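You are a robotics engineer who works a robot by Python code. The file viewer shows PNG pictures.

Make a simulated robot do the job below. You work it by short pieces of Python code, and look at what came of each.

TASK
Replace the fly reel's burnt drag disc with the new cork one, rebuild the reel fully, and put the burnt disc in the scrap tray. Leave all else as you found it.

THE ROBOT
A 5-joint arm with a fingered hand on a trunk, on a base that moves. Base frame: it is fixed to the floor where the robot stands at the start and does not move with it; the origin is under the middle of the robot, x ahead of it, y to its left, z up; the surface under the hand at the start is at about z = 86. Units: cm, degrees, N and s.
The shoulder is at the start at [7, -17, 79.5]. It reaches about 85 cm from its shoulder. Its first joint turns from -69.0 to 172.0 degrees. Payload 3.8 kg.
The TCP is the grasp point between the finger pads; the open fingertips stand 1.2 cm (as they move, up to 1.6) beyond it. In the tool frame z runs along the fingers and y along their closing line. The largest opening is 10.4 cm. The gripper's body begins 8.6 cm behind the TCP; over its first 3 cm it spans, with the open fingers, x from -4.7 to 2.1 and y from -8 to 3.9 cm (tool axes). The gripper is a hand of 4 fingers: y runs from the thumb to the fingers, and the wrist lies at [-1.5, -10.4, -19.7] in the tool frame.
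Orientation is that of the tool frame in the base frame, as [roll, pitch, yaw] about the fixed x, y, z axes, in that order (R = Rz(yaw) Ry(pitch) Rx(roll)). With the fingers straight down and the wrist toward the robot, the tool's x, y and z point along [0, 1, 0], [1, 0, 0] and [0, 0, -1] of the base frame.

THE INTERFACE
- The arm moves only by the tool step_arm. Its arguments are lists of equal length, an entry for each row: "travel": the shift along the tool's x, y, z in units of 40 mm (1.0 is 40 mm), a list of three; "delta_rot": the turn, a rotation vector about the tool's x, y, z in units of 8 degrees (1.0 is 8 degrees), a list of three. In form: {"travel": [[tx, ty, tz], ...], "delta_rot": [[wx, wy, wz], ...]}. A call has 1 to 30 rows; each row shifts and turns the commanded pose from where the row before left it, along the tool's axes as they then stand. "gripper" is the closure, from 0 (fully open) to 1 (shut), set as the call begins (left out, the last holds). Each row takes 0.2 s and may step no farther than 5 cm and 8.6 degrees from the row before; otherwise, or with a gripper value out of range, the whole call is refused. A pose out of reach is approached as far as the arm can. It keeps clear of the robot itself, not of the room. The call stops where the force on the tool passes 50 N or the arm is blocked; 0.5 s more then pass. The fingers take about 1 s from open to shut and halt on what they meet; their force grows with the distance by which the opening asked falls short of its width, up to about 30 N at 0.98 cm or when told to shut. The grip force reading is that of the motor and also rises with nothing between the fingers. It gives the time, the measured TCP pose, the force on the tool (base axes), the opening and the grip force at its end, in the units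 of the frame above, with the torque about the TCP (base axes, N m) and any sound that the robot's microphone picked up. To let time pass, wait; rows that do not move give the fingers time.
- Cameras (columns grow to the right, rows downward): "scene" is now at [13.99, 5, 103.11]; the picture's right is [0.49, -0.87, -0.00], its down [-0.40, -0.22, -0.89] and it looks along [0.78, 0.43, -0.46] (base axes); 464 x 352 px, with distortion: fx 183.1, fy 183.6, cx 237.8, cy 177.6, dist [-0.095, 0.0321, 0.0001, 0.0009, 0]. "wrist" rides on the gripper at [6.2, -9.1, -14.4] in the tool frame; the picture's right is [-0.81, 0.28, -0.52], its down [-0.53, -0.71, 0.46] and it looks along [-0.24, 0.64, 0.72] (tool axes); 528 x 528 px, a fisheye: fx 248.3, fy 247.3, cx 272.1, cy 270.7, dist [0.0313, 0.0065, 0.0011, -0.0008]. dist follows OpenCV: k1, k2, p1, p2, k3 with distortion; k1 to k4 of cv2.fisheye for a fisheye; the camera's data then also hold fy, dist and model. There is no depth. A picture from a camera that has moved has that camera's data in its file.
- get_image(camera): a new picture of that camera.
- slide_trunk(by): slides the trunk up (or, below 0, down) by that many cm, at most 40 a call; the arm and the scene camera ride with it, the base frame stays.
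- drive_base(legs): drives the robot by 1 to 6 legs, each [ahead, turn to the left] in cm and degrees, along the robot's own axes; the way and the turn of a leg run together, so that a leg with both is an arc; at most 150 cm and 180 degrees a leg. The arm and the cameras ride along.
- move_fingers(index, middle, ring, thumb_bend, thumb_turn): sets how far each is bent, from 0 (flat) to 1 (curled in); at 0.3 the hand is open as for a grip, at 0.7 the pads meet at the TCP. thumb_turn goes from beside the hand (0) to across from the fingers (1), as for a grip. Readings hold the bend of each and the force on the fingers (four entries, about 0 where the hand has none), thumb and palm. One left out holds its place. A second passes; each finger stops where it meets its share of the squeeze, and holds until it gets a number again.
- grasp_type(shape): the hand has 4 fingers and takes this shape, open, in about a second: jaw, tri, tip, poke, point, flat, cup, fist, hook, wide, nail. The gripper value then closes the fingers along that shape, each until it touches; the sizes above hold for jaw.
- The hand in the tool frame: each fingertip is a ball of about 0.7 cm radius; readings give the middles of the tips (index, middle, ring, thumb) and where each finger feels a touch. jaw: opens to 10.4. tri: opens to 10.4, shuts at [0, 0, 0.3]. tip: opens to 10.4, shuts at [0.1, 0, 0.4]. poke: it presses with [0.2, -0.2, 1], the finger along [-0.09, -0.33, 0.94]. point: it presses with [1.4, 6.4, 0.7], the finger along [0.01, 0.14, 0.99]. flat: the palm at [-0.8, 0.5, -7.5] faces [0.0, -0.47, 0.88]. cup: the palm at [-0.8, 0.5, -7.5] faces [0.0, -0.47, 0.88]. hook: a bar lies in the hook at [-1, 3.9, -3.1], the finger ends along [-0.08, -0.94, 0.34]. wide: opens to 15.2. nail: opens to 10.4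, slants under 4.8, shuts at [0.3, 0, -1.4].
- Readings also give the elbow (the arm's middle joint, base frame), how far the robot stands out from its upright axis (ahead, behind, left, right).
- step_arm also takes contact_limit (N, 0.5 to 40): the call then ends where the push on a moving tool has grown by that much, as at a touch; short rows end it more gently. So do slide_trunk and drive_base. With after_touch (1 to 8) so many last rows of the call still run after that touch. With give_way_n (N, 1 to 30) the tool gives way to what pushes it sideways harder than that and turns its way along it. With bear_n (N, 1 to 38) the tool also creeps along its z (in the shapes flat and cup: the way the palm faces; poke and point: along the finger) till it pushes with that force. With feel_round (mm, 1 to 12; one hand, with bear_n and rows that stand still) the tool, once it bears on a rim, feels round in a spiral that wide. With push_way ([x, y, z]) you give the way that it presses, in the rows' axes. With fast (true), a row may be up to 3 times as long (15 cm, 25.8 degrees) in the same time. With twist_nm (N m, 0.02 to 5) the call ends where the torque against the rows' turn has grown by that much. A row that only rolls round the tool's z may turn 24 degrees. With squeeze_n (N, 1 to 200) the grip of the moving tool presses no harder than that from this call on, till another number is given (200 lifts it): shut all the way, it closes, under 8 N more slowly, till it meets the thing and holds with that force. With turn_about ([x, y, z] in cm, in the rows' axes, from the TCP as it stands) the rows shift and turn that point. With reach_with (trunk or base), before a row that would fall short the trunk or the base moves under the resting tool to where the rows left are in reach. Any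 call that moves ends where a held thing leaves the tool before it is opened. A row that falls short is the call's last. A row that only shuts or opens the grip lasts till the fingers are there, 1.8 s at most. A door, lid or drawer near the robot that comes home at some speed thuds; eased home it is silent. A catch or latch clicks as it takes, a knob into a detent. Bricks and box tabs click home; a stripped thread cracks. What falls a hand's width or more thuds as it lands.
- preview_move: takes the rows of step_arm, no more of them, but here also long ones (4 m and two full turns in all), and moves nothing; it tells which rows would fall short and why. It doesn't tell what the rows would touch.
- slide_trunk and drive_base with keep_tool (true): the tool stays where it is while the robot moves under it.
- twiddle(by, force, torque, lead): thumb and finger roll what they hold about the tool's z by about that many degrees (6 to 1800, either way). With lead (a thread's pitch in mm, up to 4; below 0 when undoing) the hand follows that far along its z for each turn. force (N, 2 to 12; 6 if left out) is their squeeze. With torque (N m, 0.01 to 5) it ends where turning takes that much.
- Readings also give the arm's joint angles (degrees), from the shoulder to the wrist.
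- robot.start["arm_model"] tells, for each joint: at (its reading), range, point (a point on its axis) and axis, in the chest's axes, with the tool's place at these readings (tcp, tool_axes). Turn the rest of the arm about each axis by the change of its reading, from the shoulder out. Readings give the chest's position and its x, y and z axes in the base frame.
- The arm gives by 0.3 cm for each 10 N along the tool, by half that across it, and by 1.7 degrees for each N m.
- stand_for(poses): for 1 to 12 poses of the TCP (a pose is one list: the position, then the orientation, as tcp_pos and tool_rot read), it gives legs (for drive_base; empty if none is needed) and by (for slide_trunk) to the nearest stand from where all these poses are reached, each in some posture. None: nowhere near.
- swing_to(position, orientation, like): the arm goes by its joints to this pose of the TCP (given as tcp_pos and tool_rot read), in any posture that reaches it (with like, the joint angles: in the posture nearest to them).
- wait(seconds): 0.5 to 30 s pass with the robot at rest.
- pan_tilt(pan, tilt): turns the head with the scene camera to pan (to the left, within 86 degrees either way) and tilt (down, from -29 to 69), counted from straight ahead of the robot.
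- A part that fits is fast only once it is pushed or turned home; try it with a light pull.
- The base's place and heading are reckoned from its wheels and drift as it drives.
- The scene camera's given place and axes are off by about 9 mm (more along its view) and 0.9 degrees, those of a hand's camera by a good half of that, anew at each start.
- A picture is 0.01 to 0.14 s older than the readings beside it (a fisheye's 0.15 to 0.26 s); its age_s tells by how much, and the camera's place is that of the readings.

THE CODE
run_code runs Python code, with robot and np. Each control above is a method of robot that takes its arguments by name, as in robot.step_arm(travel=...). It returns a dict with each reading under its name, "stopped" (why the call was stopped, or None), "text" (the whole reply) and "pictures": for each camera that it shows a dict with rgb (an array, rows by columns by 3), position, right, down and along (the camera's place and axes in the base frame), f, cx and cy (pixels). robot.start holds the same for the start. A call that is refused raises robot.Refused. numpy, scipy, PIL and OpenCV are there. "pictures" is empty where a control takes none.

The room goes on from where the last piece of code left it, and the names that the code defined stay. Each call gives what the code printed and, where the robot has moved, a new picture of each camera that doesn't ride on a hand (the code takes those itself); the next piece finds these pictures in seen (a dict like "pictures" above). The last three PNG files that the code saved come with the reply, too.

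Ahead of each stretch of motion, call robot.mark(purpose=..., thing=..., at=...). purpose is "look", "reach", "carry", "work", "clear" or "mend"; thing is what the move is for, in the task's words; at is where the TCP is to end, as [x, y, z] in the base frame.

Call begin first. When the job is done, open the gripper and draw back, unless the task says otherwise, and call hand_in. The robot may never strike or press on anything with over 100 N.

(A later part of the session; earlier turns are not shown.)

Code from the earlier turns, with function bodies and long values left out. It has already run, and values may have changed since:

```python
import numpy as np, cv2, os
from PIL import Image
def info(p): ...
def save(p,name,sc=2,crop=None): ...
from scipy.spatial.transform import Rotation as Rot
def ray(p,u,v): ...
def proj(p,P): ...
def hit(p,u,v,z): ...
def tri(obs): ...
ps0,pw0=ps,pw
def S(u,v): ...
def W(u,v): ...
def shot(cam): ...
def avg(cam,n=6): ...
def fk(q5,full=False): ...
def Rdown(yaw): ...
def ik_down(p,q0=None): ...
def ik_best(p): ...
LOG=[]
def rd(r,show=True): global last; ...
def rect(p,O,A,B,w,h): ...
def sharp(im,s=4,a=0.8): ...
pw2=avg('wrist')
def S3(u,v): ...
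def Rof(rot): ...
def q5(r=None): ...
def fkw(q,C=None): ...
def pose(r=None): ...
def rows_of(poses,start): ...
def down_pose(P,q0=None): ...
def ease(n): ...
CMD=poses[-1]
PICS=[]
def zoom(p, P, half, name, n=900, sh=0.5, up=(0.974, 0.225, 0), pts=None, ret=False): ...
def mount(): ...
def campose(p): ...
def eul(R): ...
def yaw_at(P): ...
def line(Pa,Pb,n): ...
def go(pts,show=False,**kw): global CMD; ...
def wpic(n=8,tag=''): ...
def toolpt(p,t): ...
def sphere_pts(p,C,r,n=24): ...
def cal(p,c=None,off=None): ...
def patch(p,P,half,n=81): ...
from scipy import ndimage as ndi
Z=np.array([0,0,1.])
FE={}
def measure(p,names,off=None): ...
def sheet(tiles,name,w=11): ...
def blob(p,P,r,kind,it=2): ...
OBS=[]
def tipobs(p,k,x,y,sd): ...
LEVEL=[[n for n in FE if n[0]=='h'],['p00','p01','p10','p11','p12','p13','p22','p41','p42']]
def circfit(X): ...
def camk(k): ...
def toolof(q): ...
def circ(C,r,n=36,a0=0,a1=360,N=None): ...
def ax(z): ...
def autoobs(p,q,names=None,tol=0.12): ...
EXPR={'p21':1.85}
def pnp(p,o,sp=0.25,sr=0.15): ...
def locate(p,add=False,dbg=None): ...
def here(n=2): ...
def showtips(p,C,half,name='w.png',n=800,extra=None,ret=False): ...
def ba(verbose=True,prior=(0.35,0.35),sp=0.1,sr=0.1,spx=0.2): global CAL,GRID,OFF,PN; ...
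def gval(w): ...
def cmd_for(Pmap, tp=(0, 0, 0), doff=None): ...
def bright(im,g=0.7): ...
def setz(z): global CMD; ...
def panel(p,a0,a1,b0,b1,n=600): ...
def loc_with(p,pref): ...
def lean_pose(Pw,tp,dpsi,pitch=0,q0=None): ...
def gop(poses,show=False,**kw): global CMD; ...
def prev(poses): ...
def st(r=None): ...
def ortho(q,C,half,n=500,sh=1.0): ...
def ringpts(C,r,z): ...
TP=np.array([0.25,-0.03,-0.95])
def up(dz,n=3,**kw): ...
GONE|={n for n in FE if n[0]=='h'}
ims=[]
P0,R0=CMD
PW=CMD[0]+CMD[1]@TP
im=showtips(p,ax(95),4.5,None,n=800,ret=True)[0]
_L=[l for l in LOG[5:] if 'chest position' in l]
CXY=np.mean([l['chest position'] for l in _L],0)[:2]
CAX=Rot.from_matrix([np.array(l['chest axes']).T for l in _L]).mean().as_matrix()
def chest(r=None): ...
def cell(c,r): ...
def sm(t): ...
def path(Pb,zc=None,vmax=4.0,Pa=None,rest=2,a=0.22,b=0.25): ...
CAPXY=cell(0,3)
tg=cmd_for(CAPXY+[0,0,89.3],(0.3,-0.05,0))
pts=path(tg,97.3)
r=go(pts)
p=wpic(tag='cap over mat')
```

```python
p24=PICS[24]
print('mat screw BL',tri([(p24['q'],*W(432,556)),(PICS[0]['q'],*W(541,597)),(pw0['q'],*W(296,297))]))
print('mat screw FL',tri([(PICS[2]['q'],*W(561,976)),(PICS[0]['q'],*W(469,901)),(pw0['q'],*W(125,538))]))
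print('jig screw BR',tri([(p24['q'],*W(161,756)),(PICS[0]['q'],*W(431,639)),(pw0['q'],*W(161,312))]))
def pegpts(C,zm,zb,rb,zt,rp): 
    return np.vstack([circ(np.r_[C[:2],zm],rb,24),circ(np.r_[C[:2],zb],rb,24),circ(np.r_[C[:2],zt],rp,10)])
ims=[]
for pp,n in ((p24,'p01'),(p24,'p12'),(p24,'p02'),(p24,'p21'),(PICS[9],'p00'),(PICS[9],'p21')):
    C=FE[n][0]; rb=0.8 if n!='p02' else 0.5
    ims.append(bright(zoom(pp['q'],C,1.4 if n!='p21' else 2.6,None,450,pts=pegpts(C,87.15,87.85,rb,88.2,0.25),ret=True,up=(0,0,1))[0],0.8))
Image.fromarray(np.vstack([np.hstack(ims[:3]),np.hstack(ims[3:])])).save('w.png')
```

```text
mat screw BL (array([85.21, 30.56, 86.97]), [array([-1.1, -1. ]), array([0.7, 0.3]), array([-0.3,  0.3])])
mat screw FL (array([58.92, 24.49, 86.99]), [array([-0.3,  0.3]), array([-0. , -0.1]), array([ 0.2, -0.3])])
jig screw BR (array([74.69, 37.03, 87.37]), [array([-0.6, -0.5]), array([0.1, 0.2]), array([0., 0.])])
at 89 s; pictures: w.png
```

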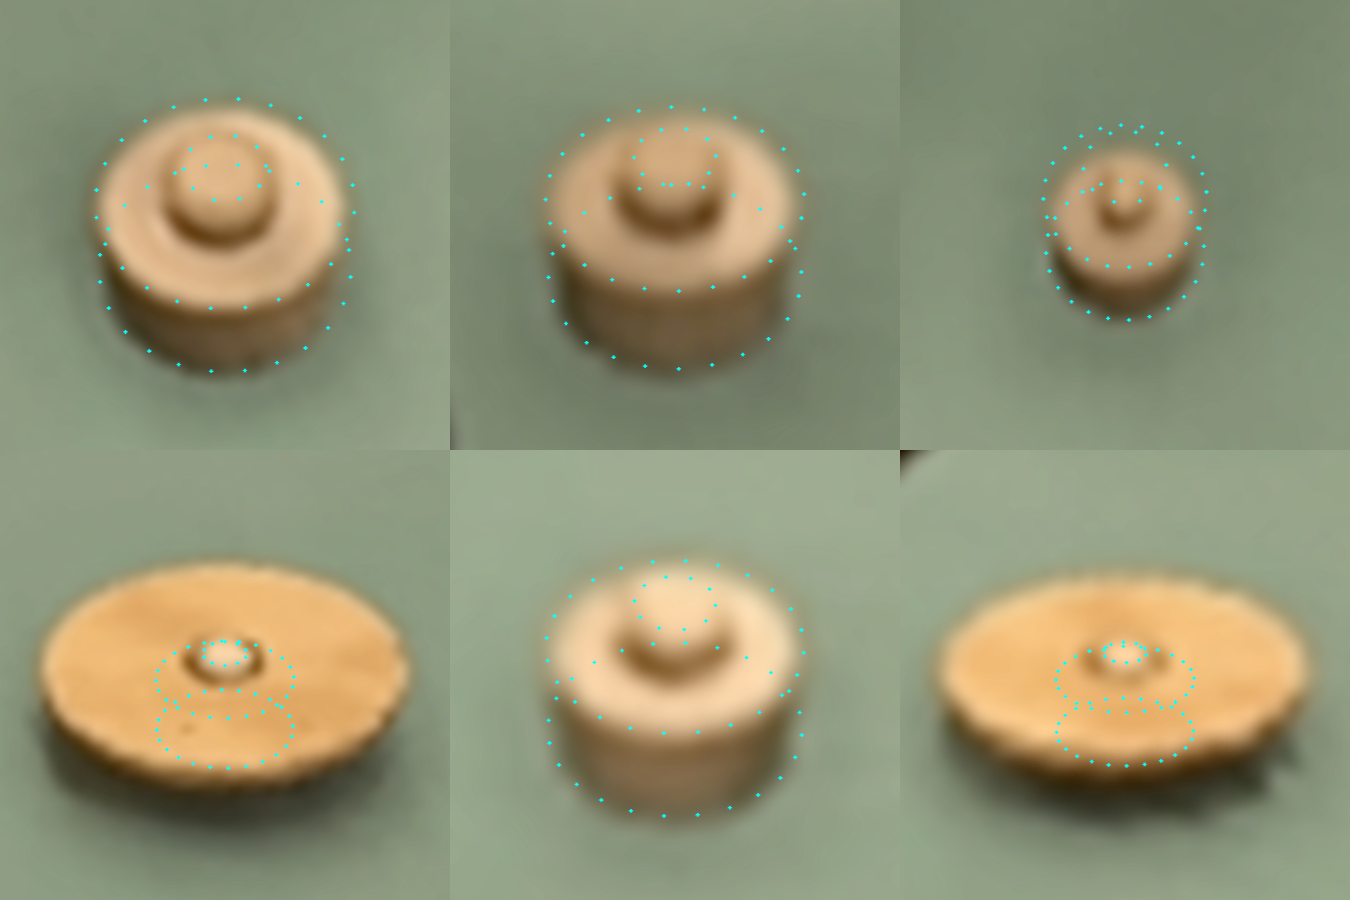

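```python
P0=CMD[0].copy()
def vert(zs,xy=None):
    xy=CMD[0][:2] if xy is None else xy
    return [np.r_[xy[:2],z] for z in zs]
r=go(vert([88.8,88.2,87.75,87.45,87.25,87.1,86.97,86.87,86.87]),contact_limit=3); st()
p=wpic(tag='cap down'); q=locate(p)
im=showtips(p,p['P']+[0,0,0.5],3,None,n=600,ret=True)[0]
Image.fromarray(bright(im)).save('w.png')
```

```text
t 90.5  tcp [82.58, 26.17, 86.89] [180.0, -0.1, 80.5] F [0.8, -1.2, 0.2] T [0.02, -0.01, 0.01] open 1.48 gf 3.8 ff [4.5, 0.1, 0.0, 3.2] tips [0.33, 1.49, -1.33] [0.1, -1.66, -1.57] cz 134.58 {'touch': [[0.11, 1.06, -0.98], None, None, [0.27, -0.96, -0.92]]}
pic 25 cap down tool [82.57 26.27 86.77] [179.91  -0.08  80.55] cmd [82.84 26.24 86.87] [180.     0.    80.74]
loc n 2 rms -1.00 tool [82.57 26.27 86.77] [179.91  -0.08  80.55] -cmd [-0.27  0.03 -0.1 ] -read [-0.01  0.1  -0.12] -cam [ 0. -0.  0.] sd [1. 1. 1.]
tips [array([84.09, 26.35, 88.1 ]), array([80.95, 26.64, 88.34])] mid [82.52 26.5  88.22]
at 91 s; pictures: scene, w.png
```

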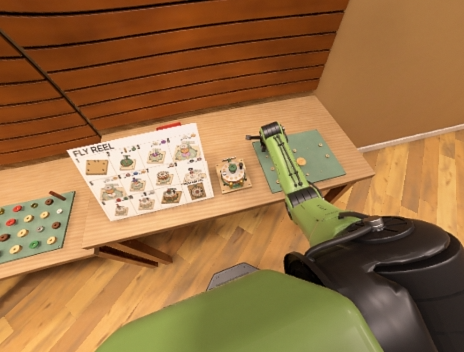

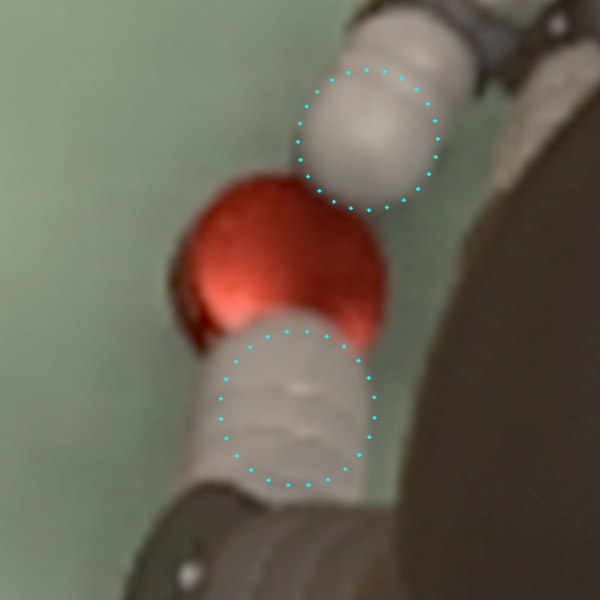

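```python
CAPTCP=CMD[0].copy(); CAPMAP=p['P']+p['R']@[0.3,0.0,0]
robot.mark(purpose='clear',thing='fly reel (red cap on the mat)',at=(CMD[0]+[0,0,1.5]).tolist())
r=go(here(2),gripper=0.74); st()
AXY=np.array([66.42,40.80])
tg=cmd_for(ax(94.6),(0.2,-0.05,0))
robot.mark(purpose='reach',thing='fly reel (green knob)',at=(tg-[0,0,2.3]).tolist())
r=go(path(tg,96.3),gripper=0.67); st()
p=wpic(tag='over knob'); q=locate(p)
im=showtips(p,ax(93.5),4,None,n=900,extra=np.vstack([circ(ax(94.2),1.62),circ(ax(94.45),0.55,12)]),ret=True)[0]
Image.fromarray(bright(im)).save('w.png'); save(p,'s.png',2)
```

```text
t 91.8  tcp [82.58, 26.16, 86.85] [180.0, 0.0, 80.5] F [0.3, -0.6, 0.7] T [0.0, 0.01, -0.02] open 2.57 gf 0.1 ff [0.1, 0.1, 0.1, 0.0] tips [0.23, 2.15, -1.37] [0.13, -2.14, -1.48] cz 134.58 {'mean force': [0.03, -0.07, 0.39]}
t 94.6  tcp [66.58, 40.48, 94.72] [-179.9, -0.1, 108.9] F [0.6, 0.5, 0.0] T [0.0, -0.04, 0.0] open 3.48 gf 0.0 ff [0.0, 0.1, 0.1, 0.0] tips [0.26, 2.55, -1.4] [0.18, -2.46, -1.54] cz 134.58 {'mean force': [-0.1, 0.23, 0.19]}
pic 26 over knob tool [66.44 40.69 94.7 ] [-179.86   -0.11  108.98] cmd [66.64 40.54 94.65] [180.     0.   109.07]
loc n 8 rms 0.03 tool [66.52 40.5  94.68] [-179.81   -0.09  109.  ] -cmd [-0.12 -0.04  0.03] -read [-0.06  0.02 -0.04] -cam [ 0.08 -0.19 -0.02] sd [0.05 0.06 0.05]
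tips [array([68.85, 41.57, 96.07]), array([64.14, 39.87, 96.22])] mid [66.5  40.72 96.15]
at 95 s; pictures: scene, w.png, s.png
```

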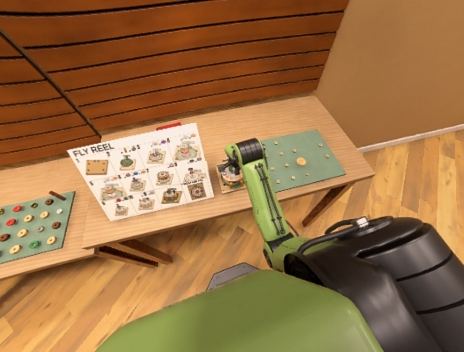

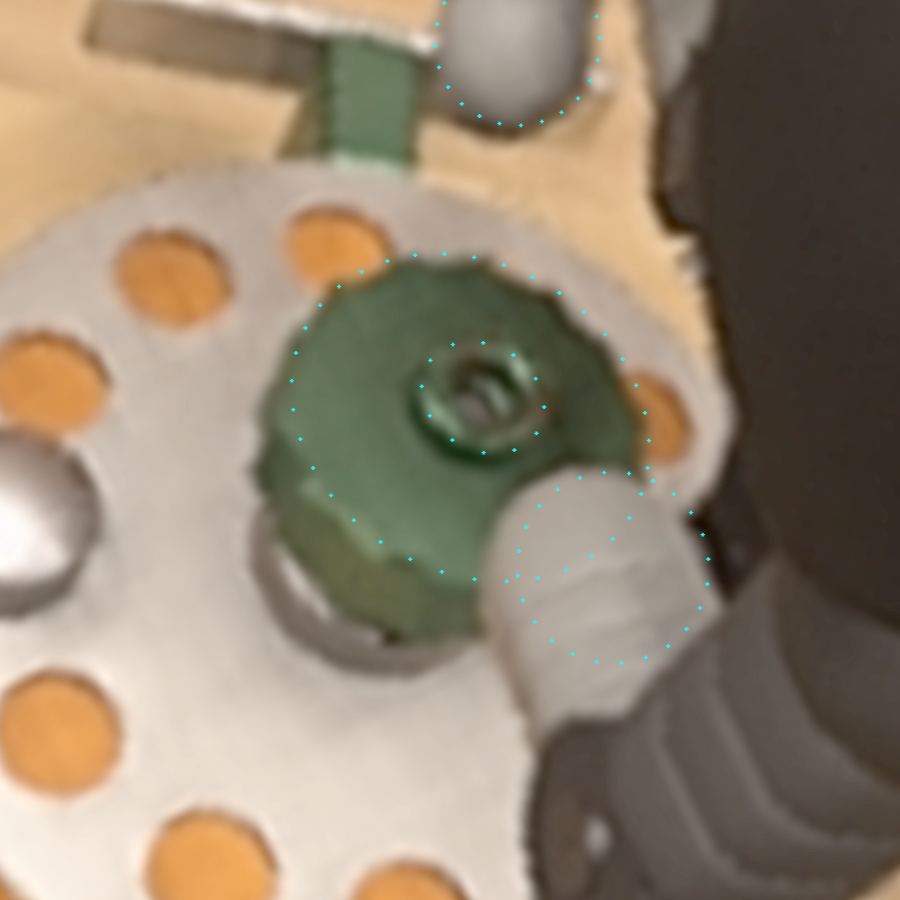

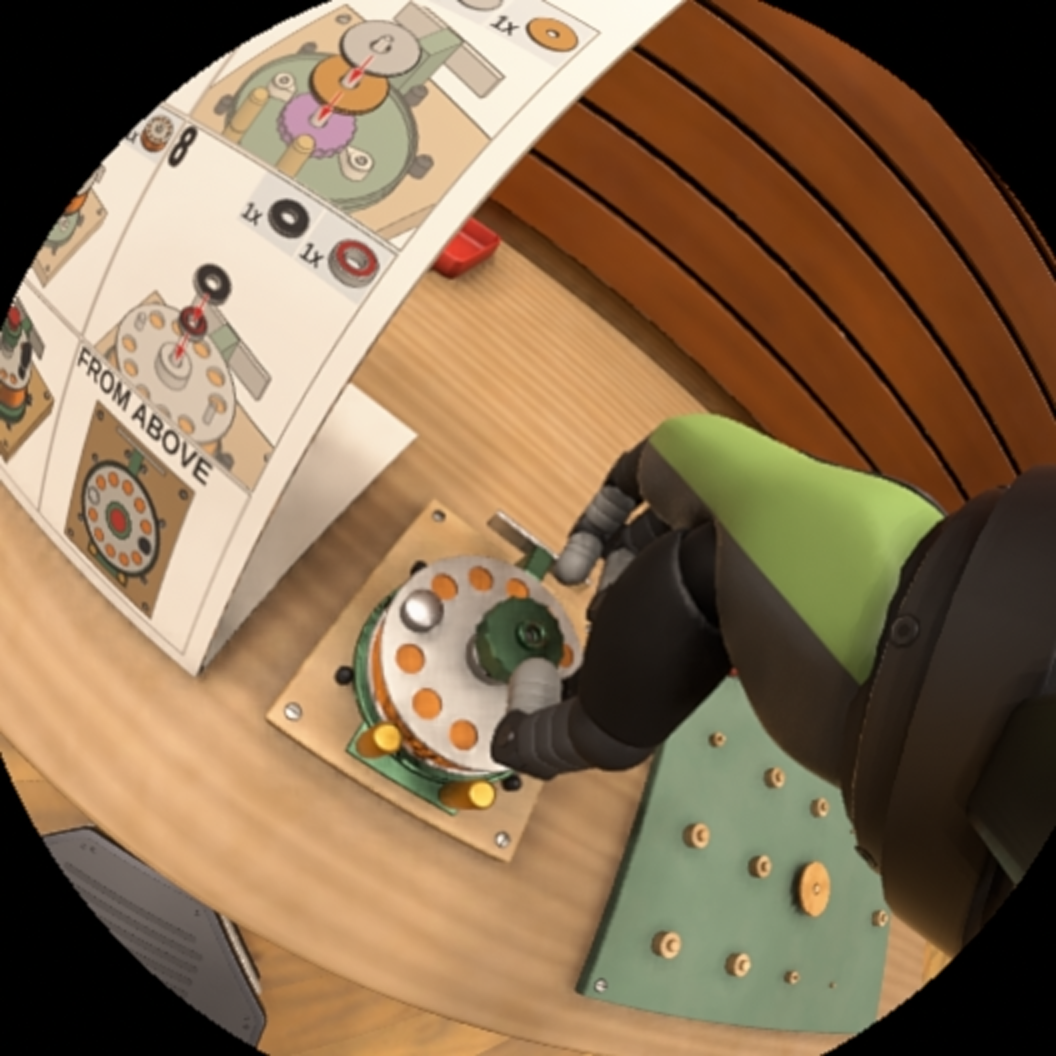

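```python
def blob(p,P,r,kind,it=2):
    P=np.array(P,float)
    for _ in range(it):
        im,Q=patch(p,P,r*2.0); Rr,G,B=im[...,0],im[...,1],im[...,2]
        n=im.shape[0]; yy,xx=np.mgrid[:n,:n]-n//2; rr=np.hypot(xx,yy)/(n//2)*2; ring=(rr>1.4)&(rr<2)
        g=np.median(im[ring],0)
        if kind=='hole': s=(Rr-B)
        elif kind=='dark': s=-(Rr+G+B)
        elif kind=='grey': s=-(Rr-B)
        else: s=Rr-G*g[0]/max(g[1],1)
        hi=np.percentile(s[rr<1.2],80); lo=np.median(s[ring])
        if kind=='peg': lo=0; hi*=0.85
        if kind=='grey': hi=np.percentile(s[rr<0.9],50)
        m=ndi.binary_fill_holes(s>(hi+lo)/2); lab,k=ndi.label(m)
        if k==0: return None
        cnt=[((lab==i)&(rr<1.1)).sum() for i in range(1,k+1)]; m=lab==1+int(np.argmax(cnt))
        P=Q[m].mean(0)
    req=np.sqrt(m.sum()/np.pi)/(n//2)*2*r
    vis=np.clip(im,0,255).astype(np.uint8).copy(); vis[m^ndi.binary_erosion(m)]=(0,255,255)
    return proj(p,P),req,vis,bool(m[rr>1.95].any())
q26=PICS[26]['q']; q0=PICS[0]['q']; q2=PICS[2]['q']
new={'sFL':((293,712),(224,735),(304,729),0.4,'grey'),'sFR':((502,839),(376,801),(478,843),0.4,'grey'),'sBL':((438,516),(304,576),(433,559),0.4,'grey'),
     'mFL':((600,985),(469,901),(561,976),0.4,'greym'),
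     'kW':((288,217),(133,461),(298,333),0.85,'dark'),'k8':((183,147),(53,408),(204,255),0.6,'dark'),'kC':((552,34),(241,308),(517,170),0.9,'hole')}
for n,(a,b,c,rad,kind) in new.items():
    X,e=tri([(q26,*W(*a)),(q0,*W(*b)),(q2,*W(*c))]); print(n,X,e)
    if kind!='greym': FE[n]=[X,rad,kind]
FE['sBR']=[np.array([74.69,37.03,87.37]),0.4,'grey']
EXPR.update({'kW':0.72,'k8':0.5,'kC':0.8,'sFL':0.36,'sFR':0.36,'sBL':0.36,'sBR':0.36,'p02':0.51,'p20':0.52,'p21':1.75})
T=[]
for pp in (PICS[0],PICS[2],PICS[15],PICS[26],pw2):
    for n in ('sFL','sFR','sBL','sBR','kW','k8','kC'):
        b=blob(pp['q'],*FE[n],3)
        t=cv2.resize(b[2],(110,110)) if b else np.zeros((110,110,3),np.uint8); cv2.putText(t,n+' %.2f'%(b[1] if b else 0),(2,12),0,0.4,(255,0,0),1); T.append(t)
sheet(T,'w.png',7)
```

```text
sFL [59.5  44.84 87.39] [array([0.2, 0. ]), array([-0.1, -0.1]), array([-0.1,  0.1])]
sFR [61.94 34.1  87.33] [array([0.1, 0.4]), array([ 0. , -0.3]), array([-0.1,  0. ])]
sBL [72.25 47.77 87.3 ] [array([0.3, 0.1]), array([-0.1, -0.2]), array([-0.2,  0.2])]
mFL [58.95 24.49 86.97] [array([0. , 0.2]), array([ 0.1, -0.3]), array([-0.2,  0.1])]
kW [ 64.6   55.09 101.62] [array([ 0.5, -0.3]), array([-0.3, -0.3]), array([-0.1,  0.7])]
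k8 [ 63.42  60.7  101.61] [array([-0.3, -0.5]), array([-0. , -0.3]), array([0.2, 0.8])]
kC [ 69.46  53.41 109.17] [array([ 0.3, -0.7]), array([ 0.5, -0.1]), array([-0.9,  0.5])]
at 95 s; pictures: w.png
```

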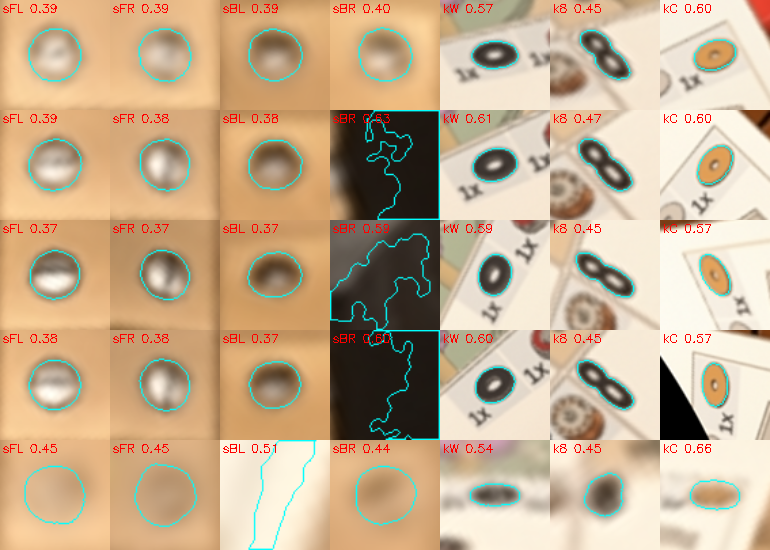

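```python
EXPR.update({'kW':0.59,'k8':0.455,'kC':0.585,'sFL':0.38,'sFR':0.38,'sBL':0.38,'sBR':0.38})
def autoobs(p,q,names=None,tol=0.12):
    out={};tiles=[]
    for n in (names or FE):
        if n in GONE: continue
        X,rad,kind=FE[n]; uv=proj(q,X)
        if np.hypot(uv[0]-272,uv[1]-270)>283 or min(uv)<7 or max(uv)>521: continue
        b=blob(q,X,rad,kind,3)
        if b is None or b[3]: continue
        im=b[2].astype(float); yy,xx=np.mgrid[:81,:81]-40; ring=(np.hypot(xx,yy)>27)&(np.hypot(xx,yy)<33)
        br=im.sum(2)[ring]
        ok=np.median(br)>200 and (n[0]=='k' or np.percentile(br,5)>0.55*np.median(br))
        if n[0]=='k': ok=ok and (im.sum(2)[np.hypot(xx,yy)<30]<25).sum()==0
        d=np.linalg.norm(b[0]-uv); exp=EXPR.get(n,rad*0.9)
        ok=ok and d<7 and abs(b[1]/exp-1)<(0.2 if n[0]=='k' or n=='p21' else tol)
        if kind=='peg': ok=ok and np.percentile((im[...,1]-im[...,0])[ring],5)>-3
        if ok: out[n]=b[0]
        t=cv2.resize(b[2],(110,110)); cv2.putText(t,n+' %.2f'%b[1],(2,12),0,0.4,(255,255,255) if ok else (255,0,0),1); tiles.append(t)
    return out,tiles
newn=['sFL','sFR','sBL','sBR','kW','k8','kC']
for k,(pp,g,o) in enumerate(OBS):
    if k in (2,3,4): continue
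    o2,_=autoobs(pp,pp['q'],newn); o.update(o2)
del OBS[6:9]
for k in (9,15,20,23,24,25,26):
    pp=PICS[k]; q=loc_with(pp,'p')[0] if k!=25 else pp['q']
    o,_=autoobs(pp,q); print(k,list(o))
    if len(o)>=4: OBS.append((pp,None,o))
LEVEL.append(['sFL','sFR','sBL','sBR'])
ba(2)
```

```text
9 ['p00', 'p01', 'p02', 'p10', 'p11', 'p20', 'p21', 'sFL', 'sFR', 'sBL', 'kW', 'k8']
15 ['p00', 'p01', 'p02', 'p11', 'p12', 'p13', 'p22', 'sFL', 'sFR', 'sBL', 'kW', 'k8', 'kC']
20 ['p00', 'p01', 'p10', 'sFL', 'sFR', 'sBL', 'kW']
23 ['p00', 'p01', 'p02', 'p10', 'p11', 'p12', 'p20', 'p21', 'p22', 'sFL', 'sFR', 'sBL', 'kW', 'k8', 'kC']
24 ['p01', 'p02', 'p11', 'p12', 'p20', 'p21', 'p22', 'sBR']
25 ['p02', 'p11', 'p12', 'p21', 'sBR']
26 ['p00', 'p01', 'p02', 'p10', 'p11', 'p12', 'p20', 'p21', 'p22', 'sFL', 'sFR', 'sBL', 'kW', 'k8']
CAL [ 0.25  -0.111 -0.176 -0.153  0.331 -0.061] tool [-0.1    0.034 -0.308] sd [0.049 0.056 0.07  0.098 0.091 0.128] cost 33.17842573937354
rms [0.08, 0.06, 0.08, 0.1, 0.07, 0.06, 0.08, 0.05, 0.06, 0.07, 0.07, 0.1, 0.05]
extra [-0.317  1.294  0.091 -1.264 -0.041  0.069  0.638] grid [62.841 22.124  6.644  1.516] 6.815250097697423 12.855303945095574 pegz 87.5608528550067
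holes (array([66.508, 40.815]), np.float64(3.6106278666681093), np.float64(91.13357389625821))
over cap again [66.123 41.433 98.993] -cmd [-0.177  0.133 -0.007] [0.133 0.099 0.086]
around cap [66.789 40.742 95.039] -cmd [-0.091  0.122 -0.081] [0.036 0.169 0.097]
nail at cap [66.591 40.632 93.532] -cmd [-0.079  0.098  0.072] [0.072 0.013 0.201]
tw26 [66.914 40.429 94.043] -cmd [-0.013  0.021  0.165] [ 0.119 -0.005 -0.183]
yaw-10 open [66.404 40.722 93.501] -cmd [-0.207  0.09  -0.026] [ 0.073  0.129 -0.166]
cap lifted [66.407 40.68  97.17 ] -cmd [-0.245  0.028  0.036] [ 0.116  0.049 -0.172]
cap over mat [82.374 26.259 89.259] -cmd [-0.467  0.018 -0.091] [ 0.021 -0.066 -0.136]
cap down [82.632 26.142 87.   ] -cmd [-0.209 -0.099  0.13 ] [ 0.028 -0.055 -0.221]
over knob [66.52  40.496 94.663] -cmd [-0.123 -0.042  0.013] [ 0.06   0.154 -0.093]
at 95 s; pictures: none, as the robot has not moved
```

```python
AXY=np.array([66.43,40.81])
def err(p,Pmap,tp):
    """shift that brings tool point tp onto map point"""
    return np.array(Pmap,float)-(p['P']+p['R']@np.array(tp,float))
p=PICS[26]; e=err(p,ax(93.55),(0.22,-0.03,-1.45)); tg=CMD[0]+e; print(e,tg)
robot.mark(purpose='reach',thing='fly reel (green knob)',at=tg.tolist())
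r=go(vert([94.6,94.4,93.8,93.0,92.4,tg[2]],tg),gripper=0.59); st()
robot.mark(purpose='work',thing='fly reel (pull off the green knob)',at=(tg+[0,0,0.5]).tolist())
r=go(here(2),gripper=1.0,squeeze_n=12); st()
r=go(vert([tg[2]+0.1,tg[2]+0.2,tg[2]+0.25,tg[2]+0.25,tg[2]+0.25])); st()
p=wpic(tag='knob pull'); q=locate(p)
im=showtips(p,ax(93),5,None,n=800,ret=True)[0]
Image.fromarray(bright(im)).save('w.png')
```

```text
[ 0.01  0.12 -2.56] [66.65 40.65 92.09]
t 96.1  tcp [66.53, 40.62, 92.19] [179.9, -0.2, 109.0] F [-0.1, -0.6, 1.1] T [0.0, 0.0, -0.03] open 4.25 gf 0.1 ff [0.0, 1.1, 0.0, 0.1] tips [0.12, 2.97, -1.4] [0.08, -2.84, -1.53] cz 134.58 {'touch': [None, [-0.49, 0.09, -2.63], None, None]}
t 97.8  tcp [66.48, 40.59, 92.16] [-180.0, -0.3, 109.0] F [1.1, -2.1, 1.3] T [0.06, 0.02, 0.03] open 2.9 gf 9.8 ff [7.2, 0.1, 0.1, 8.1] tips [0.19, 2.12, -1.38] [0.11, -2.34, -1.49] cz 134.58 {'mean force': [0.82, -0.51, 0.64], 'touch': [[0.08, 1.74, -1.43], None, None, [0.27, -1.86, -1.49]]}
t 98.9  tcp [66.51, 40.68, 92.37] [-179.9, -0.2, 109.1] F [0.6, -1.4, -2.1] T [0.01, 0.02, 0.04] open 2.79 gf 11.7 ff [10.4, 0.0, 0.0, 10.6] tips [0.23, 2.03, -1.43] [0.11, -2.34, -1.49] cz 134.57 {'mean force': [0.04, -1.27, -2.37], 'touch': [[0.15, 1.61, -1.4], None, None, [0.28, -1.8, -1.52]]}
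pic 27 knob pull tool [66.53 40.67 92.3 ] [-179.84   -0.24  109.1 ] cmd [66.65 40.65 92.34] [180.     0.   109.29]
loc n 9 rms 0.09 tool [66.44 40.7  92.25] [-179.83   -0.3   109.05] -cmd [-0.21  0.04 -0.09] -read [-0.07  0.02 -0.12] -cam [-0.08  0.03 -0.06] sd [0.01 0.02 0.01]
tips [array([68.29, 41.57, 93.67]), array([64.2 , 40.03, 93.74])] mid [66.25 40.8  93.71]
at 99 s; pictures: scene, w.png
```

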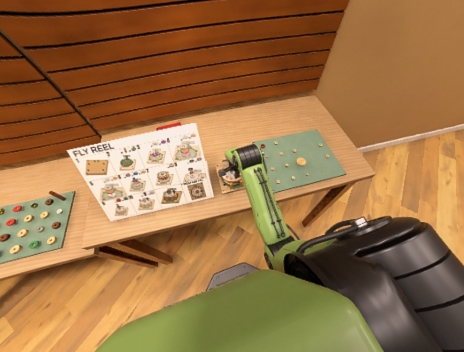

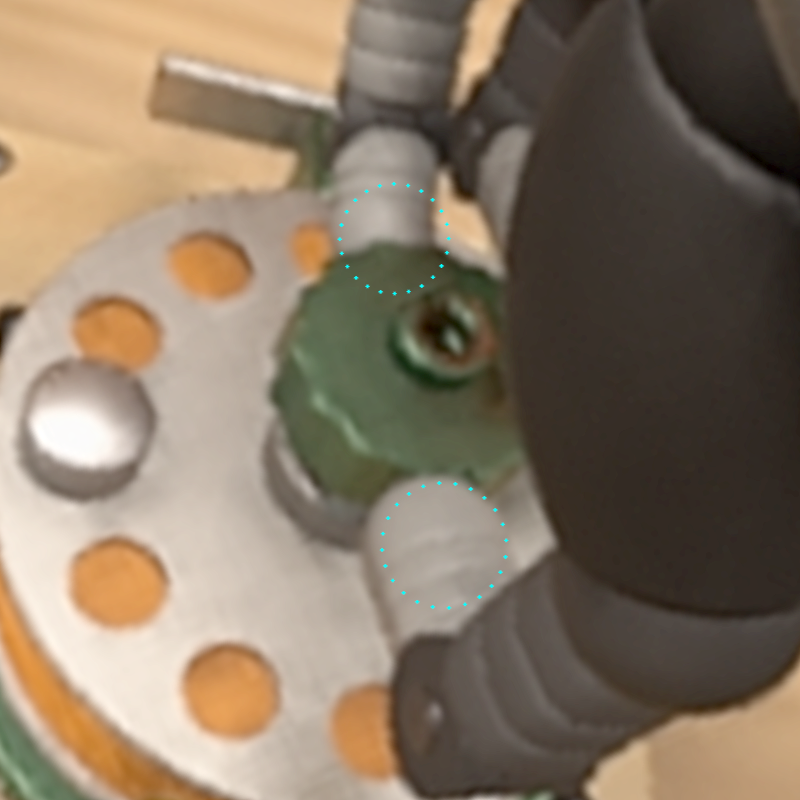

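```python
robot.mark(purpose='work',thing='fly reel (hold it down by the crank while pulling the green knob)',at=(CMD[0]+[0,0,0.6]).tolist())
for i in range(5):
    r=rd(robot.move_fingers(ring=0.6 if last['finger forces'][2]<0.3 else 0.68),False); st(); print(r['bend'],r['fingertips'][2])
    if r['finger forces'][2]>3 or 'heard' in r: break
```

```text
t 100.0  tcp [66.52, 40.66, 92.38] [-180.0, -0.1, 109.1] F [-0.2, -1.5, -2.7] T [-0.01, 0.05, 0.06] open 2.87 gf 11.1 ff [10.8, 0.1, 0.0, 10.7] tips [0.23, 2.03, -1.43] [0.11, -2.34, -1.49] cz 134.58 {'mean force': [-0.01, -1.12, -2.91], 'touch': [[0.13, 1.54, -1.28], None, None, [0.29, -1.85, -1.5]]}
[0.71, 1.0, 0.96, 0.5, 1.0] [-2.57, -0.68, -5.58]
t 101.1  tcp [66.52, 40.67, 92.38] [-180.0, -0.1, 109.1] F [0.4, -0.2, -2.4] T [0.01, 0.0, 0.04] open 2.87 gf 10.7 ff [10.7, 0.0, 0.0, 10.8] tips [0.23, 2.03, -1.43] [0.11, -2.34, -1.49] cz 134.58 {'mean force': [-0.34, -1.07, -2.69], 'touch': [[0.12, 1.61, -1.32], None, None, [0.33, -1.8, -1.5]]}
[0.71, 1.0, 0.88, 0.5, 1.0] [-2.71, -0.46, -4.38]
t 102.1  tcp [66.52, 40.67, 92.38] [-180.0, -0.1, 109.1] F [-0.4, -0.2, -2.3] T [0.01, 0.01, 0.03] open 2.87 gf 10.6 ff [10.8, 0.1, 0.1, 10.6] tips [0.23, 2.03, -1.43] [0.11, -2.34, -1.49] cz 134.58 {'mean force': [-0.08, -0.95, -2.91], 'touch': [[0.07, 1.63, -1.26], None, None, [0.28, -1.85, -1.45]]}
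[0.71, 1.0, 0.82, 0.5, 1.0] [-2.67, 0.23, -3.42]
t 103.0  tcp [66.54, 40.64, 92.37] [-180.0, -0.1, 109.1] F [-0.2, -2.0, -3.2] T [-0.03, 0.06, 0.06] open 2.87 gf 11.3 ff [11.9, 0.0, 1.8, 10.3] tips [0.23, 2.03, -1.43] [0.11, -2.34, -1.49] cz 134.58 {'mean force': [-0.28, -1.11, -2.54], 'touch': [[0.14, 1.59, -1.34], None, [-2.99, 0.31, -1.97], [0.31, -1.82, -1.51]]}
[0.71, 1.0, 0.79, 0.5, 1.0] [-2.74, 0.34, -2.77]
t 104.1  tcp [66.55, 40.64, 92.24] [-179.8, -0.1, 109.1] F [0.0, -0.8, -0.6] T [-0.13, 0.01, 0.07] open 2.87 gf 14.5 ff [12.6, 0.0, 5.1, 10.8] tips [0.31, 2.04, -1.34] [0.13, -2.38, -1.37] cz 134.58 {'mean force': [0.1, -0.52, -2.47], 'touch': [[0.06, 1.65, -1.14], None, [-3.07, -0.01, -2.05], [0.31, -1.81, -1.44]]}
[0.71, 1.0, 0.8, 0.5, 1.0] [-2.61, 0.0, -2.73]
at 104 s; pictures: scene
```

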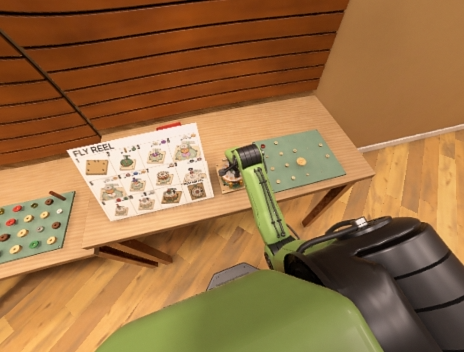

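```python
for i in range(2):
    r=up(0.12); st(); print(r['bend'],r['fingertips'][2])
    if 'heard' in r or r['mean force'][2]<-3.2: break
p=wpic(tag='knob pry'); q=locate(p)
ims=[bright(zoom(pp['q'],ax(89.5),8.5,None,750,ret=True)[0]) for pp in (PICS[27],p)]
Image.fromarray(np.hstack(ims)).save('w.png')
```

```text
t 105.3  tcp [66.61, 40.44, 92.54] [-179.9, 0.0, 109.0] F [0.8, -1.2, -1.9] T [-0.16, -0.05, -0.02] open 2.88 gf 14.2 ff [12.8, 0.0, 5.1, 10.2] tips [0.29, 2.13, -1.29] [0.13, -2.38, -1.37] cz 134.57 {'mean force': [0.57, -0.62, -1.25], 'touch': [[0.13, 1.69, -1.15], None, [-2.98, 0.35, -1.82], [0.25, -1.8, -1.45]]}
[0.71, 1.0, 0.78, 0.5, 1.0] [-2.65, 0.35, -2.6]
t 106.0  tcp [66.58, 40.41, 92.48] [-179.9, 0.0, 109.0] F [0.4, -0.2, -2.6] T [-0.13, -0.01, -0.04] open 2.88 gf 12.7 ff [12.9, 0.0, 4.4, 9.0] tips [0.29, 2.13, -1.29] [0.04, -2.32, -1.41] cz 134.57 {'mean force': [0.39, -0.35, -2.98], 'touch': [[0.09, 1.76, -1.12], None, [-2.92, 0.38, -1.82], [0.35, -1.78, -1.44]]}
[0.71, 1.0, 0.78, 0.5, 1.0] [-2.57, 0.41, -2.5]
pic 28 knob pry tool [66.54 40.41 92.63] [-179.88    0.07  108.97] cmd [66.65 40.65 92.58] [180.     0.   109.29]
loc n 10 rms 0.08 tool [66.54 40.47 92.49] [-179.88   -0.04  109.01] -cmd [-0.11 -0.18 -0.08] -read [-0.04  0.06  0.01] -cam [ 0.    0.07 -0.14] sd [0.01 0.02 0.01]
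at 106 s; pictures: scene, w.png
```

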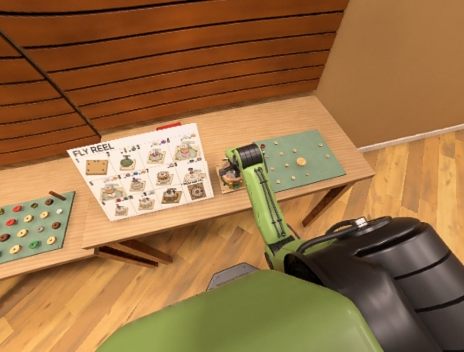

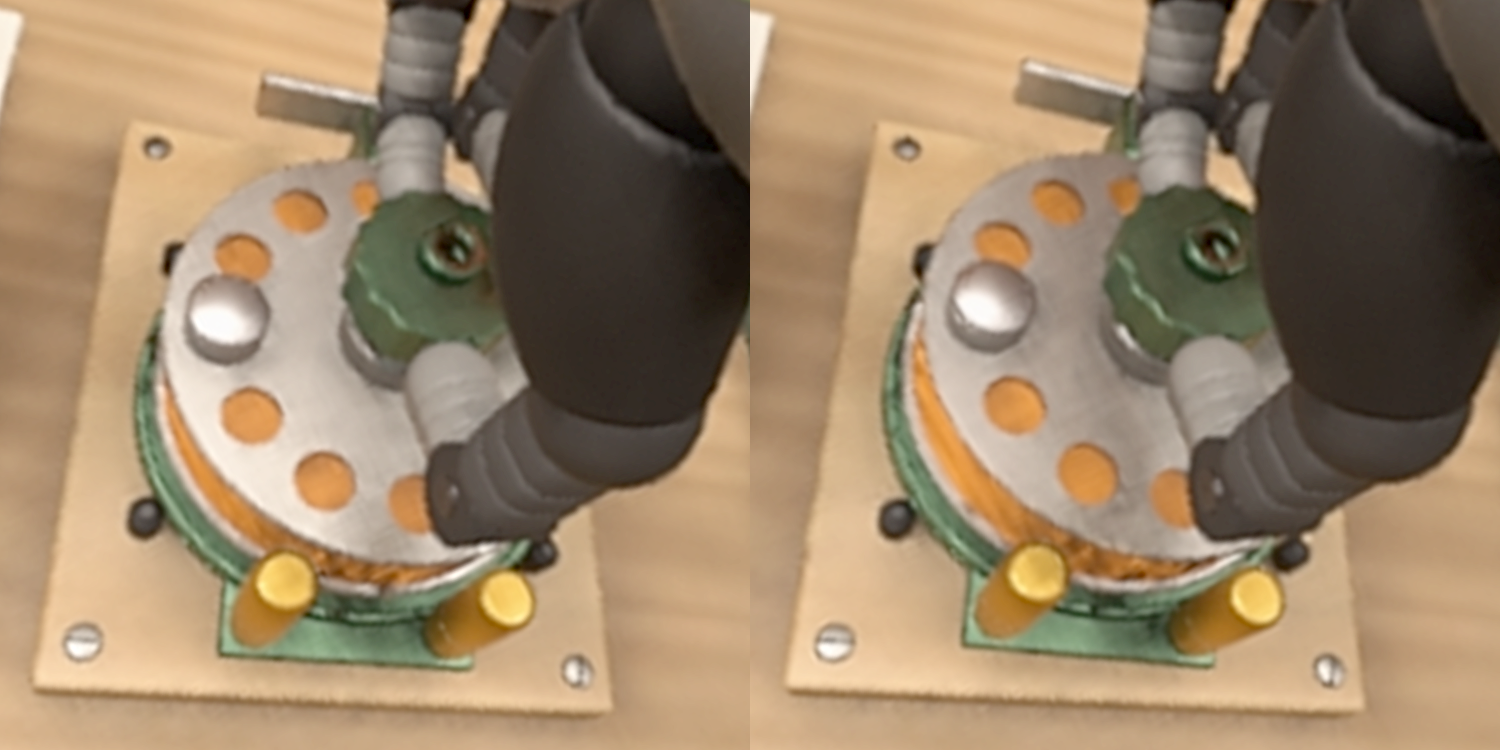

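```python
for i in range(3):
    r=gop([(CMD[0]+CMD[1]@[0.17,0,0],CMD[1])]*3); st(); print(r['bend'],r['fingertips'][2])
    if 'heard' in r or r['finger forces'][2]>11 or r['finger forces'][2]<1: break
p=wpic(tag='knob pry2'); q=locate(p)
ims=[bright(zoom(pp['q'],ax(89.5),8.5,None,750,ret=True)[0]) for pp in (PICS[27],p)]
Image.fromarray(np.hstack(ims)).save('w.png')
```

```text
t 106.7  tcp [66.52, 40.54, 92.55] [-179.8, -0.1, 109.1] F [1.7, -3.2, -2.5] T [-0.13, -0.05, 0.03] open 2.9 gf 14.4 ff [13.2, 0.1, 5.3, 9.2] tips [0.29, 2.13, -1.29] [0.04, -2.32, -1.41] cz 134.49 {'mean force': [1.43, -3.28, -2.82], 'touch': [[0.04, 1.72, -1.1], None, [-3.06, 0.42, -1.74], [0.33, -1.79, -1.32]]}
[0.71, 1.0, 0.78, 0.5, 1.0] [-2.57, 0.41, -2.5]
t 107.4  tcp [66.43, 40.61, 92.6] [-179.9, -0.1, 109.3] F [0.3, -3.9, -0.8] T [-0.14, -0.07, -0.03] open 2.9 gf 14.4 ff [12.9, 0.0, 6.2, 9.6] tips [0.29, 2.13, -1.29] [0.04, -2.32, -1.41] cz 134.49 {'mean force': [1.05, -4.42, -1.77], 'touch': [[0.06, 1.65, -1.15], None, [-3.0, 0.43, -1.75], [0.34, -1.87, -1.38]]}
[0.71, 1.0, 0.78, 0.5, 1.0] [-2.6, 0.41, -2.63]
t 108.5  tcp [66.36, 40.98, 92.62] [180.0, -0.3, 109.5] F [1.2, -2.6, -2.4] T [-0.1, 0.01, 0.05] open 2.85 gf 13.7 ff [10.5, 0.1, 5.2, 11.5] tips [0.3, 2.02, -1.22] [0.04, -2.32, -1.41] cz 134.49 {'mean force': [1.11, -3.07, -1.68], 'touch': [[0.07, 1.58, -1.23], None, [-3.14, -0.21, -2.05], [0.2, -1.78, -1.4]]}
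[0.71, 1.0, 0.78, 0.5, 1.0] [-2.62, 0.02, -2.36]
pic 29 knob pry2 tool [66.47 40.9  92.54] [180.    -0.41 109.43] cmd [66.48 41.14 92.58] [180.     0.   109.29]
loc n 10 rms 0.09 tool [66.41 40.93 92.53] [179.95  -0.46 109.42] -cmd [-0.07 -0.21 -0.05] -read [ 0.05 -0.05 -0.09] -cam [-0.06  0.03 -0.01] sd [0.01 0.02 0.01]
at 108 s; pictures: scene, w.png
```

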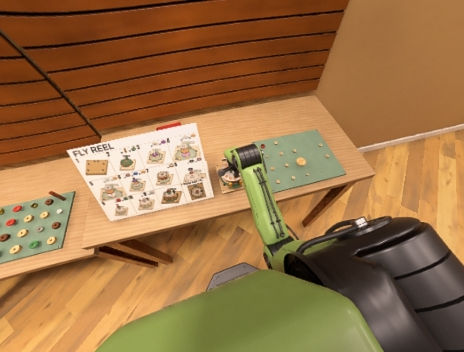

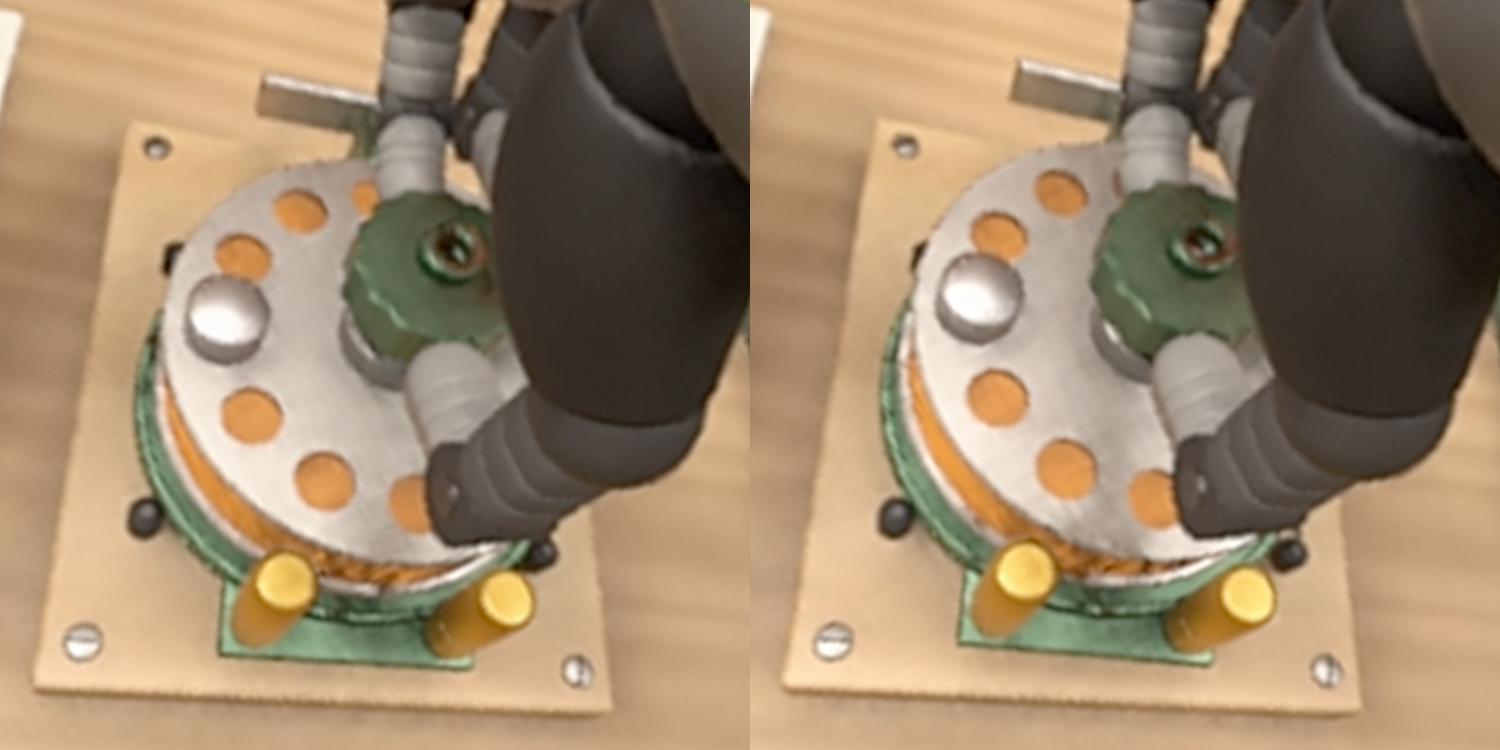

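```python
r=gop([(CMD[0]+CMD[1]@[-0.15,0,0.12],CMD[1])]*3,squeeze_n=30); st(); print(r['bend'],r['fingertips'][2])
for i in range(2):
    r=rd(robot.move_fingers(ring=0.64),False); st(); print(r['bend'],r['fingertips'][2])
    if 'heard' in r or r['finger forces'][2]>11 or r['finger forces'][2]<1: break
p=wpic(tag='knob pry3'); q=locate(p)
ims=[bright(zoom(pp['q'],ax(89.5),8.5,None,750,ret=True)[0]) for pp in (PICS[27],p)]
Image.fromarray(np.hstack(ims)).save('w.png')
```

```text
t 109.6  tcp [66.43, 40.94, 92.28] [-179.9, -0.4, 109.6] F [1.0, -0.8, -1.6] T [0.03, 0.01, 0.05] open 2.79 gf 11.3 ff [11.9, 0.0, 0.0, 10.3] tips [0.22, 2.0, -1.36] [0.12, -2.28, -1.44] cz 134.48 {'mean force': [0.38, -0.83, -2.4], 'touch': [[0.1, 1.53, -1.24], None, None, [0.07, -1.81, -1.37]]}
[0.71, 1.0, 0.73, 0.5, 1.0] [-2.77, 0.98, -1.08]
t 110.6  tcp [66.42, 40.96, 92.29] [-180.0, -0.4, 109.5] F [0.9, -0.8, -4.1] T [0.02, -0.01, 0.1] open 2.79 gf 11.4 ff [11.8, 0.1, 0.0, 10.6] tips [0.22, 2.0, -1.36] [0.1, -2.34, -1.37] cz 134.49 {'mean force': [1.19, -0.98, -3.04], 'touch': [[0.09, 1.63, -1.3], None, None, [0.12, -1.76, -1.41]]}
[0.71, 1.0, 0.65, 0.5, 1.0] [-2.6, 1.37, -0.02]
pic 30 knob pry3 tool [66.34 40.98 92.35] [-179.98   -0.48  109.5 ] cmd [66.53 40.99 92.46] [180.     0.   109.29]
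loc n 10 rms 0.07 tool [66.38 41.   92.38] [-179.95   -0.46  109.48] -cmd [-0.15  0.   -0.08] -read [-0.04  0.04  0.09] -cam [0.04 0.02 0.03] sd [0.01 0.02 0.01]
at 111 s; pictures: scene, w.png
```

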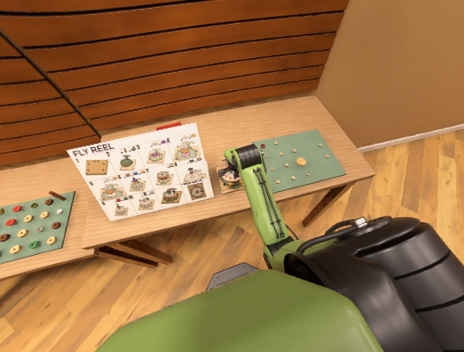

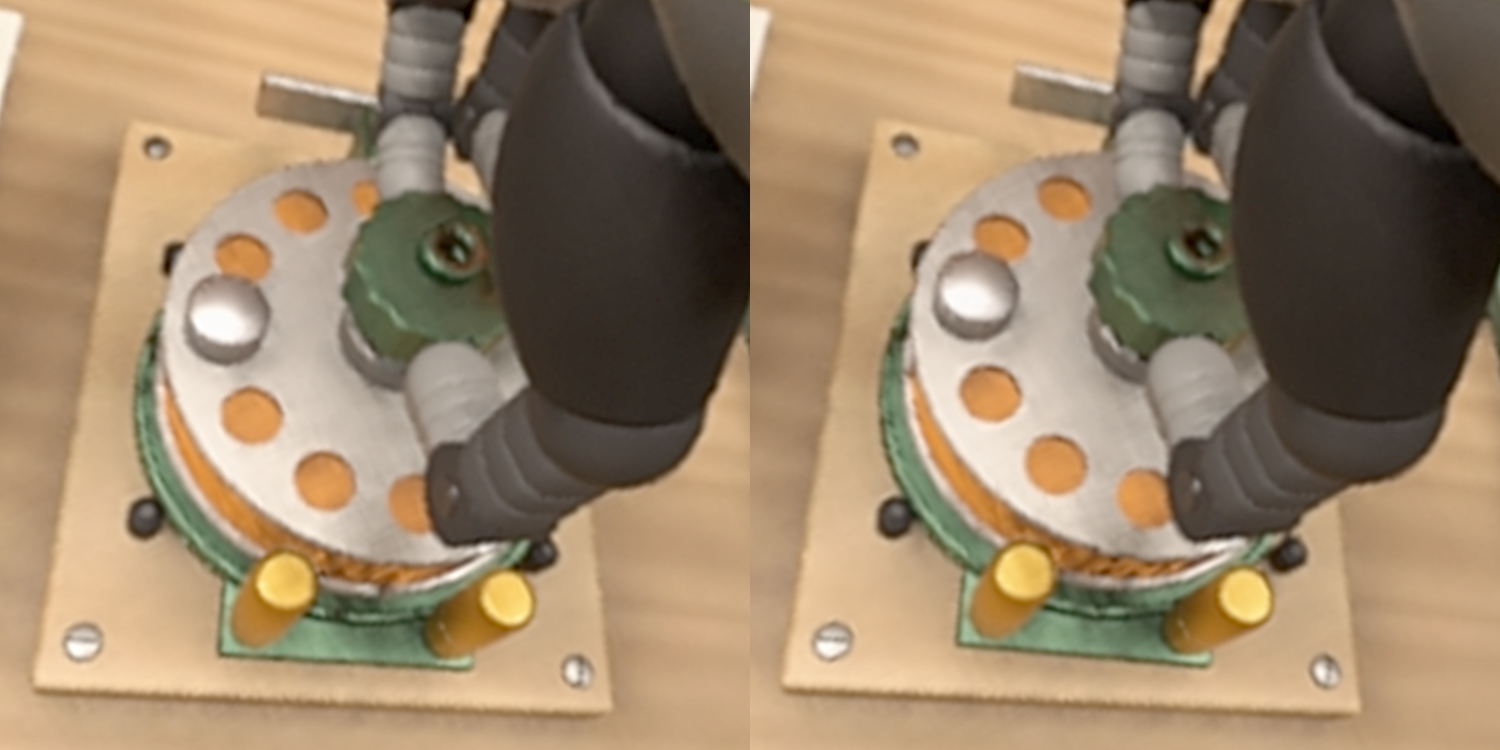

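```python
P0,R0=CMD
r=gop([(P0+R0@[-0.1,0,0.15],R0),(P0+R0@[-0.22,0,0.3],R0),(P0+R0@[-0.27,0,0.38],R0),(P0+R0@[-0.27,0,0.38],R0),(P0+R0@[-0.27,0,0.38],R0)]); st(); print(r['bend'],r['fingertips'][2])
for i in range(2):
    r=rd(robot.move_fingers(ring=0.55),False); st(); print(r['bend'],r['fingertips'][2])
    if 'heard' in r or r['finger forces'][2]>9: break
p=wpic(tag='knob pry4'); q=locate(p)
ims=[bright(zoom(pp['q'],ax(89.5),8.5,None,750,ret=True)[0]) for pp in (PICS[27],p)]
Image.fromarray(np.hstack(ims)).save('w.png')
```

```text
t 111.8  tcp [66.44, 40.75, 92.29] [180.0, -0.2, 109.4] F [-0.2, 1.6, 2.8] T [-0.02, 0.04, 0.11] open 2.8 gf 12.4 ff [13.0, 0.0, 0.0, 11.8] tips [0.22, 2.0, -1.36] [0.16, -2.31, -1.53] cz 134.47 {'mean force': [1.53, 2.18, 1.43], 'touch': [[0.16, 1.65, -1.46], None, None, [0.19, -1.68, -1.52]]}
[0.71, 1.0, 0.65, 0.5, 1.0] [-2.6, 1.37, -0.02]
t 112.7  tcp [66.45, 40.74, 92.28] [180.0, -0.1, 109.4] F [0.3, 2.1, 2.4] T [-0.04, 0.04, 0.1] open 2.81 gf 12.7 ff [13.5, 0.0, 0.0, 11.4] tips [0.22, 2.0, -1.36] [0.16, -2.31, -1.53] cz 134.47 {'mean force': [0.69, 2.4, 1.9], 'touch': [[0.19, 1.6, -1.44], None, None, [0.19, -1.74, -1.5]]}
[0.71, 1.0, 0.55, 0.5, 1.0] [-2.63, 2.66, 0.05]
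t 113.6  tcp [66.45, 40.74, 92.28] [180.0, -0.1, 109.4] F [-0.8, 3.2, 1.9] T [-0.09, 0.03, 0.07] open 2.81 gf 12.5 ff [13.7, 0.0, 0.1, 11.5] tips [0.22, 2.0, -1.36] [0.16, -2.31, -1.53] cz 134.47 {'mean force': [0.89, 2.8, 1.88], 'touch': [[0.23, 1.62, -1.41], None, None, [0.2, -1.67, -1.42]]}
[0.71, 1.0, 0.55, 0.5, 1.0] [-2.63, 2.66, 0.05]
pic 31 knob pry4 tool [66.52 40.82 92.23] [179.97  -0.15 109.37] cmd [66.62 40.74 92.08] [180.     0.   109.29]
loc n 10 rms 0.08 tool [66.47 40.87 92.14] [-179.98   -0.17  109.43] -cmd [-0.15  0.13  0.07] -read [ 0.02  0.13 -0.14] -cam [-0.05  0.05 -0.09] sd [0.01 0.02 0.01]
at 114 s; pictures: scene, w.png
```

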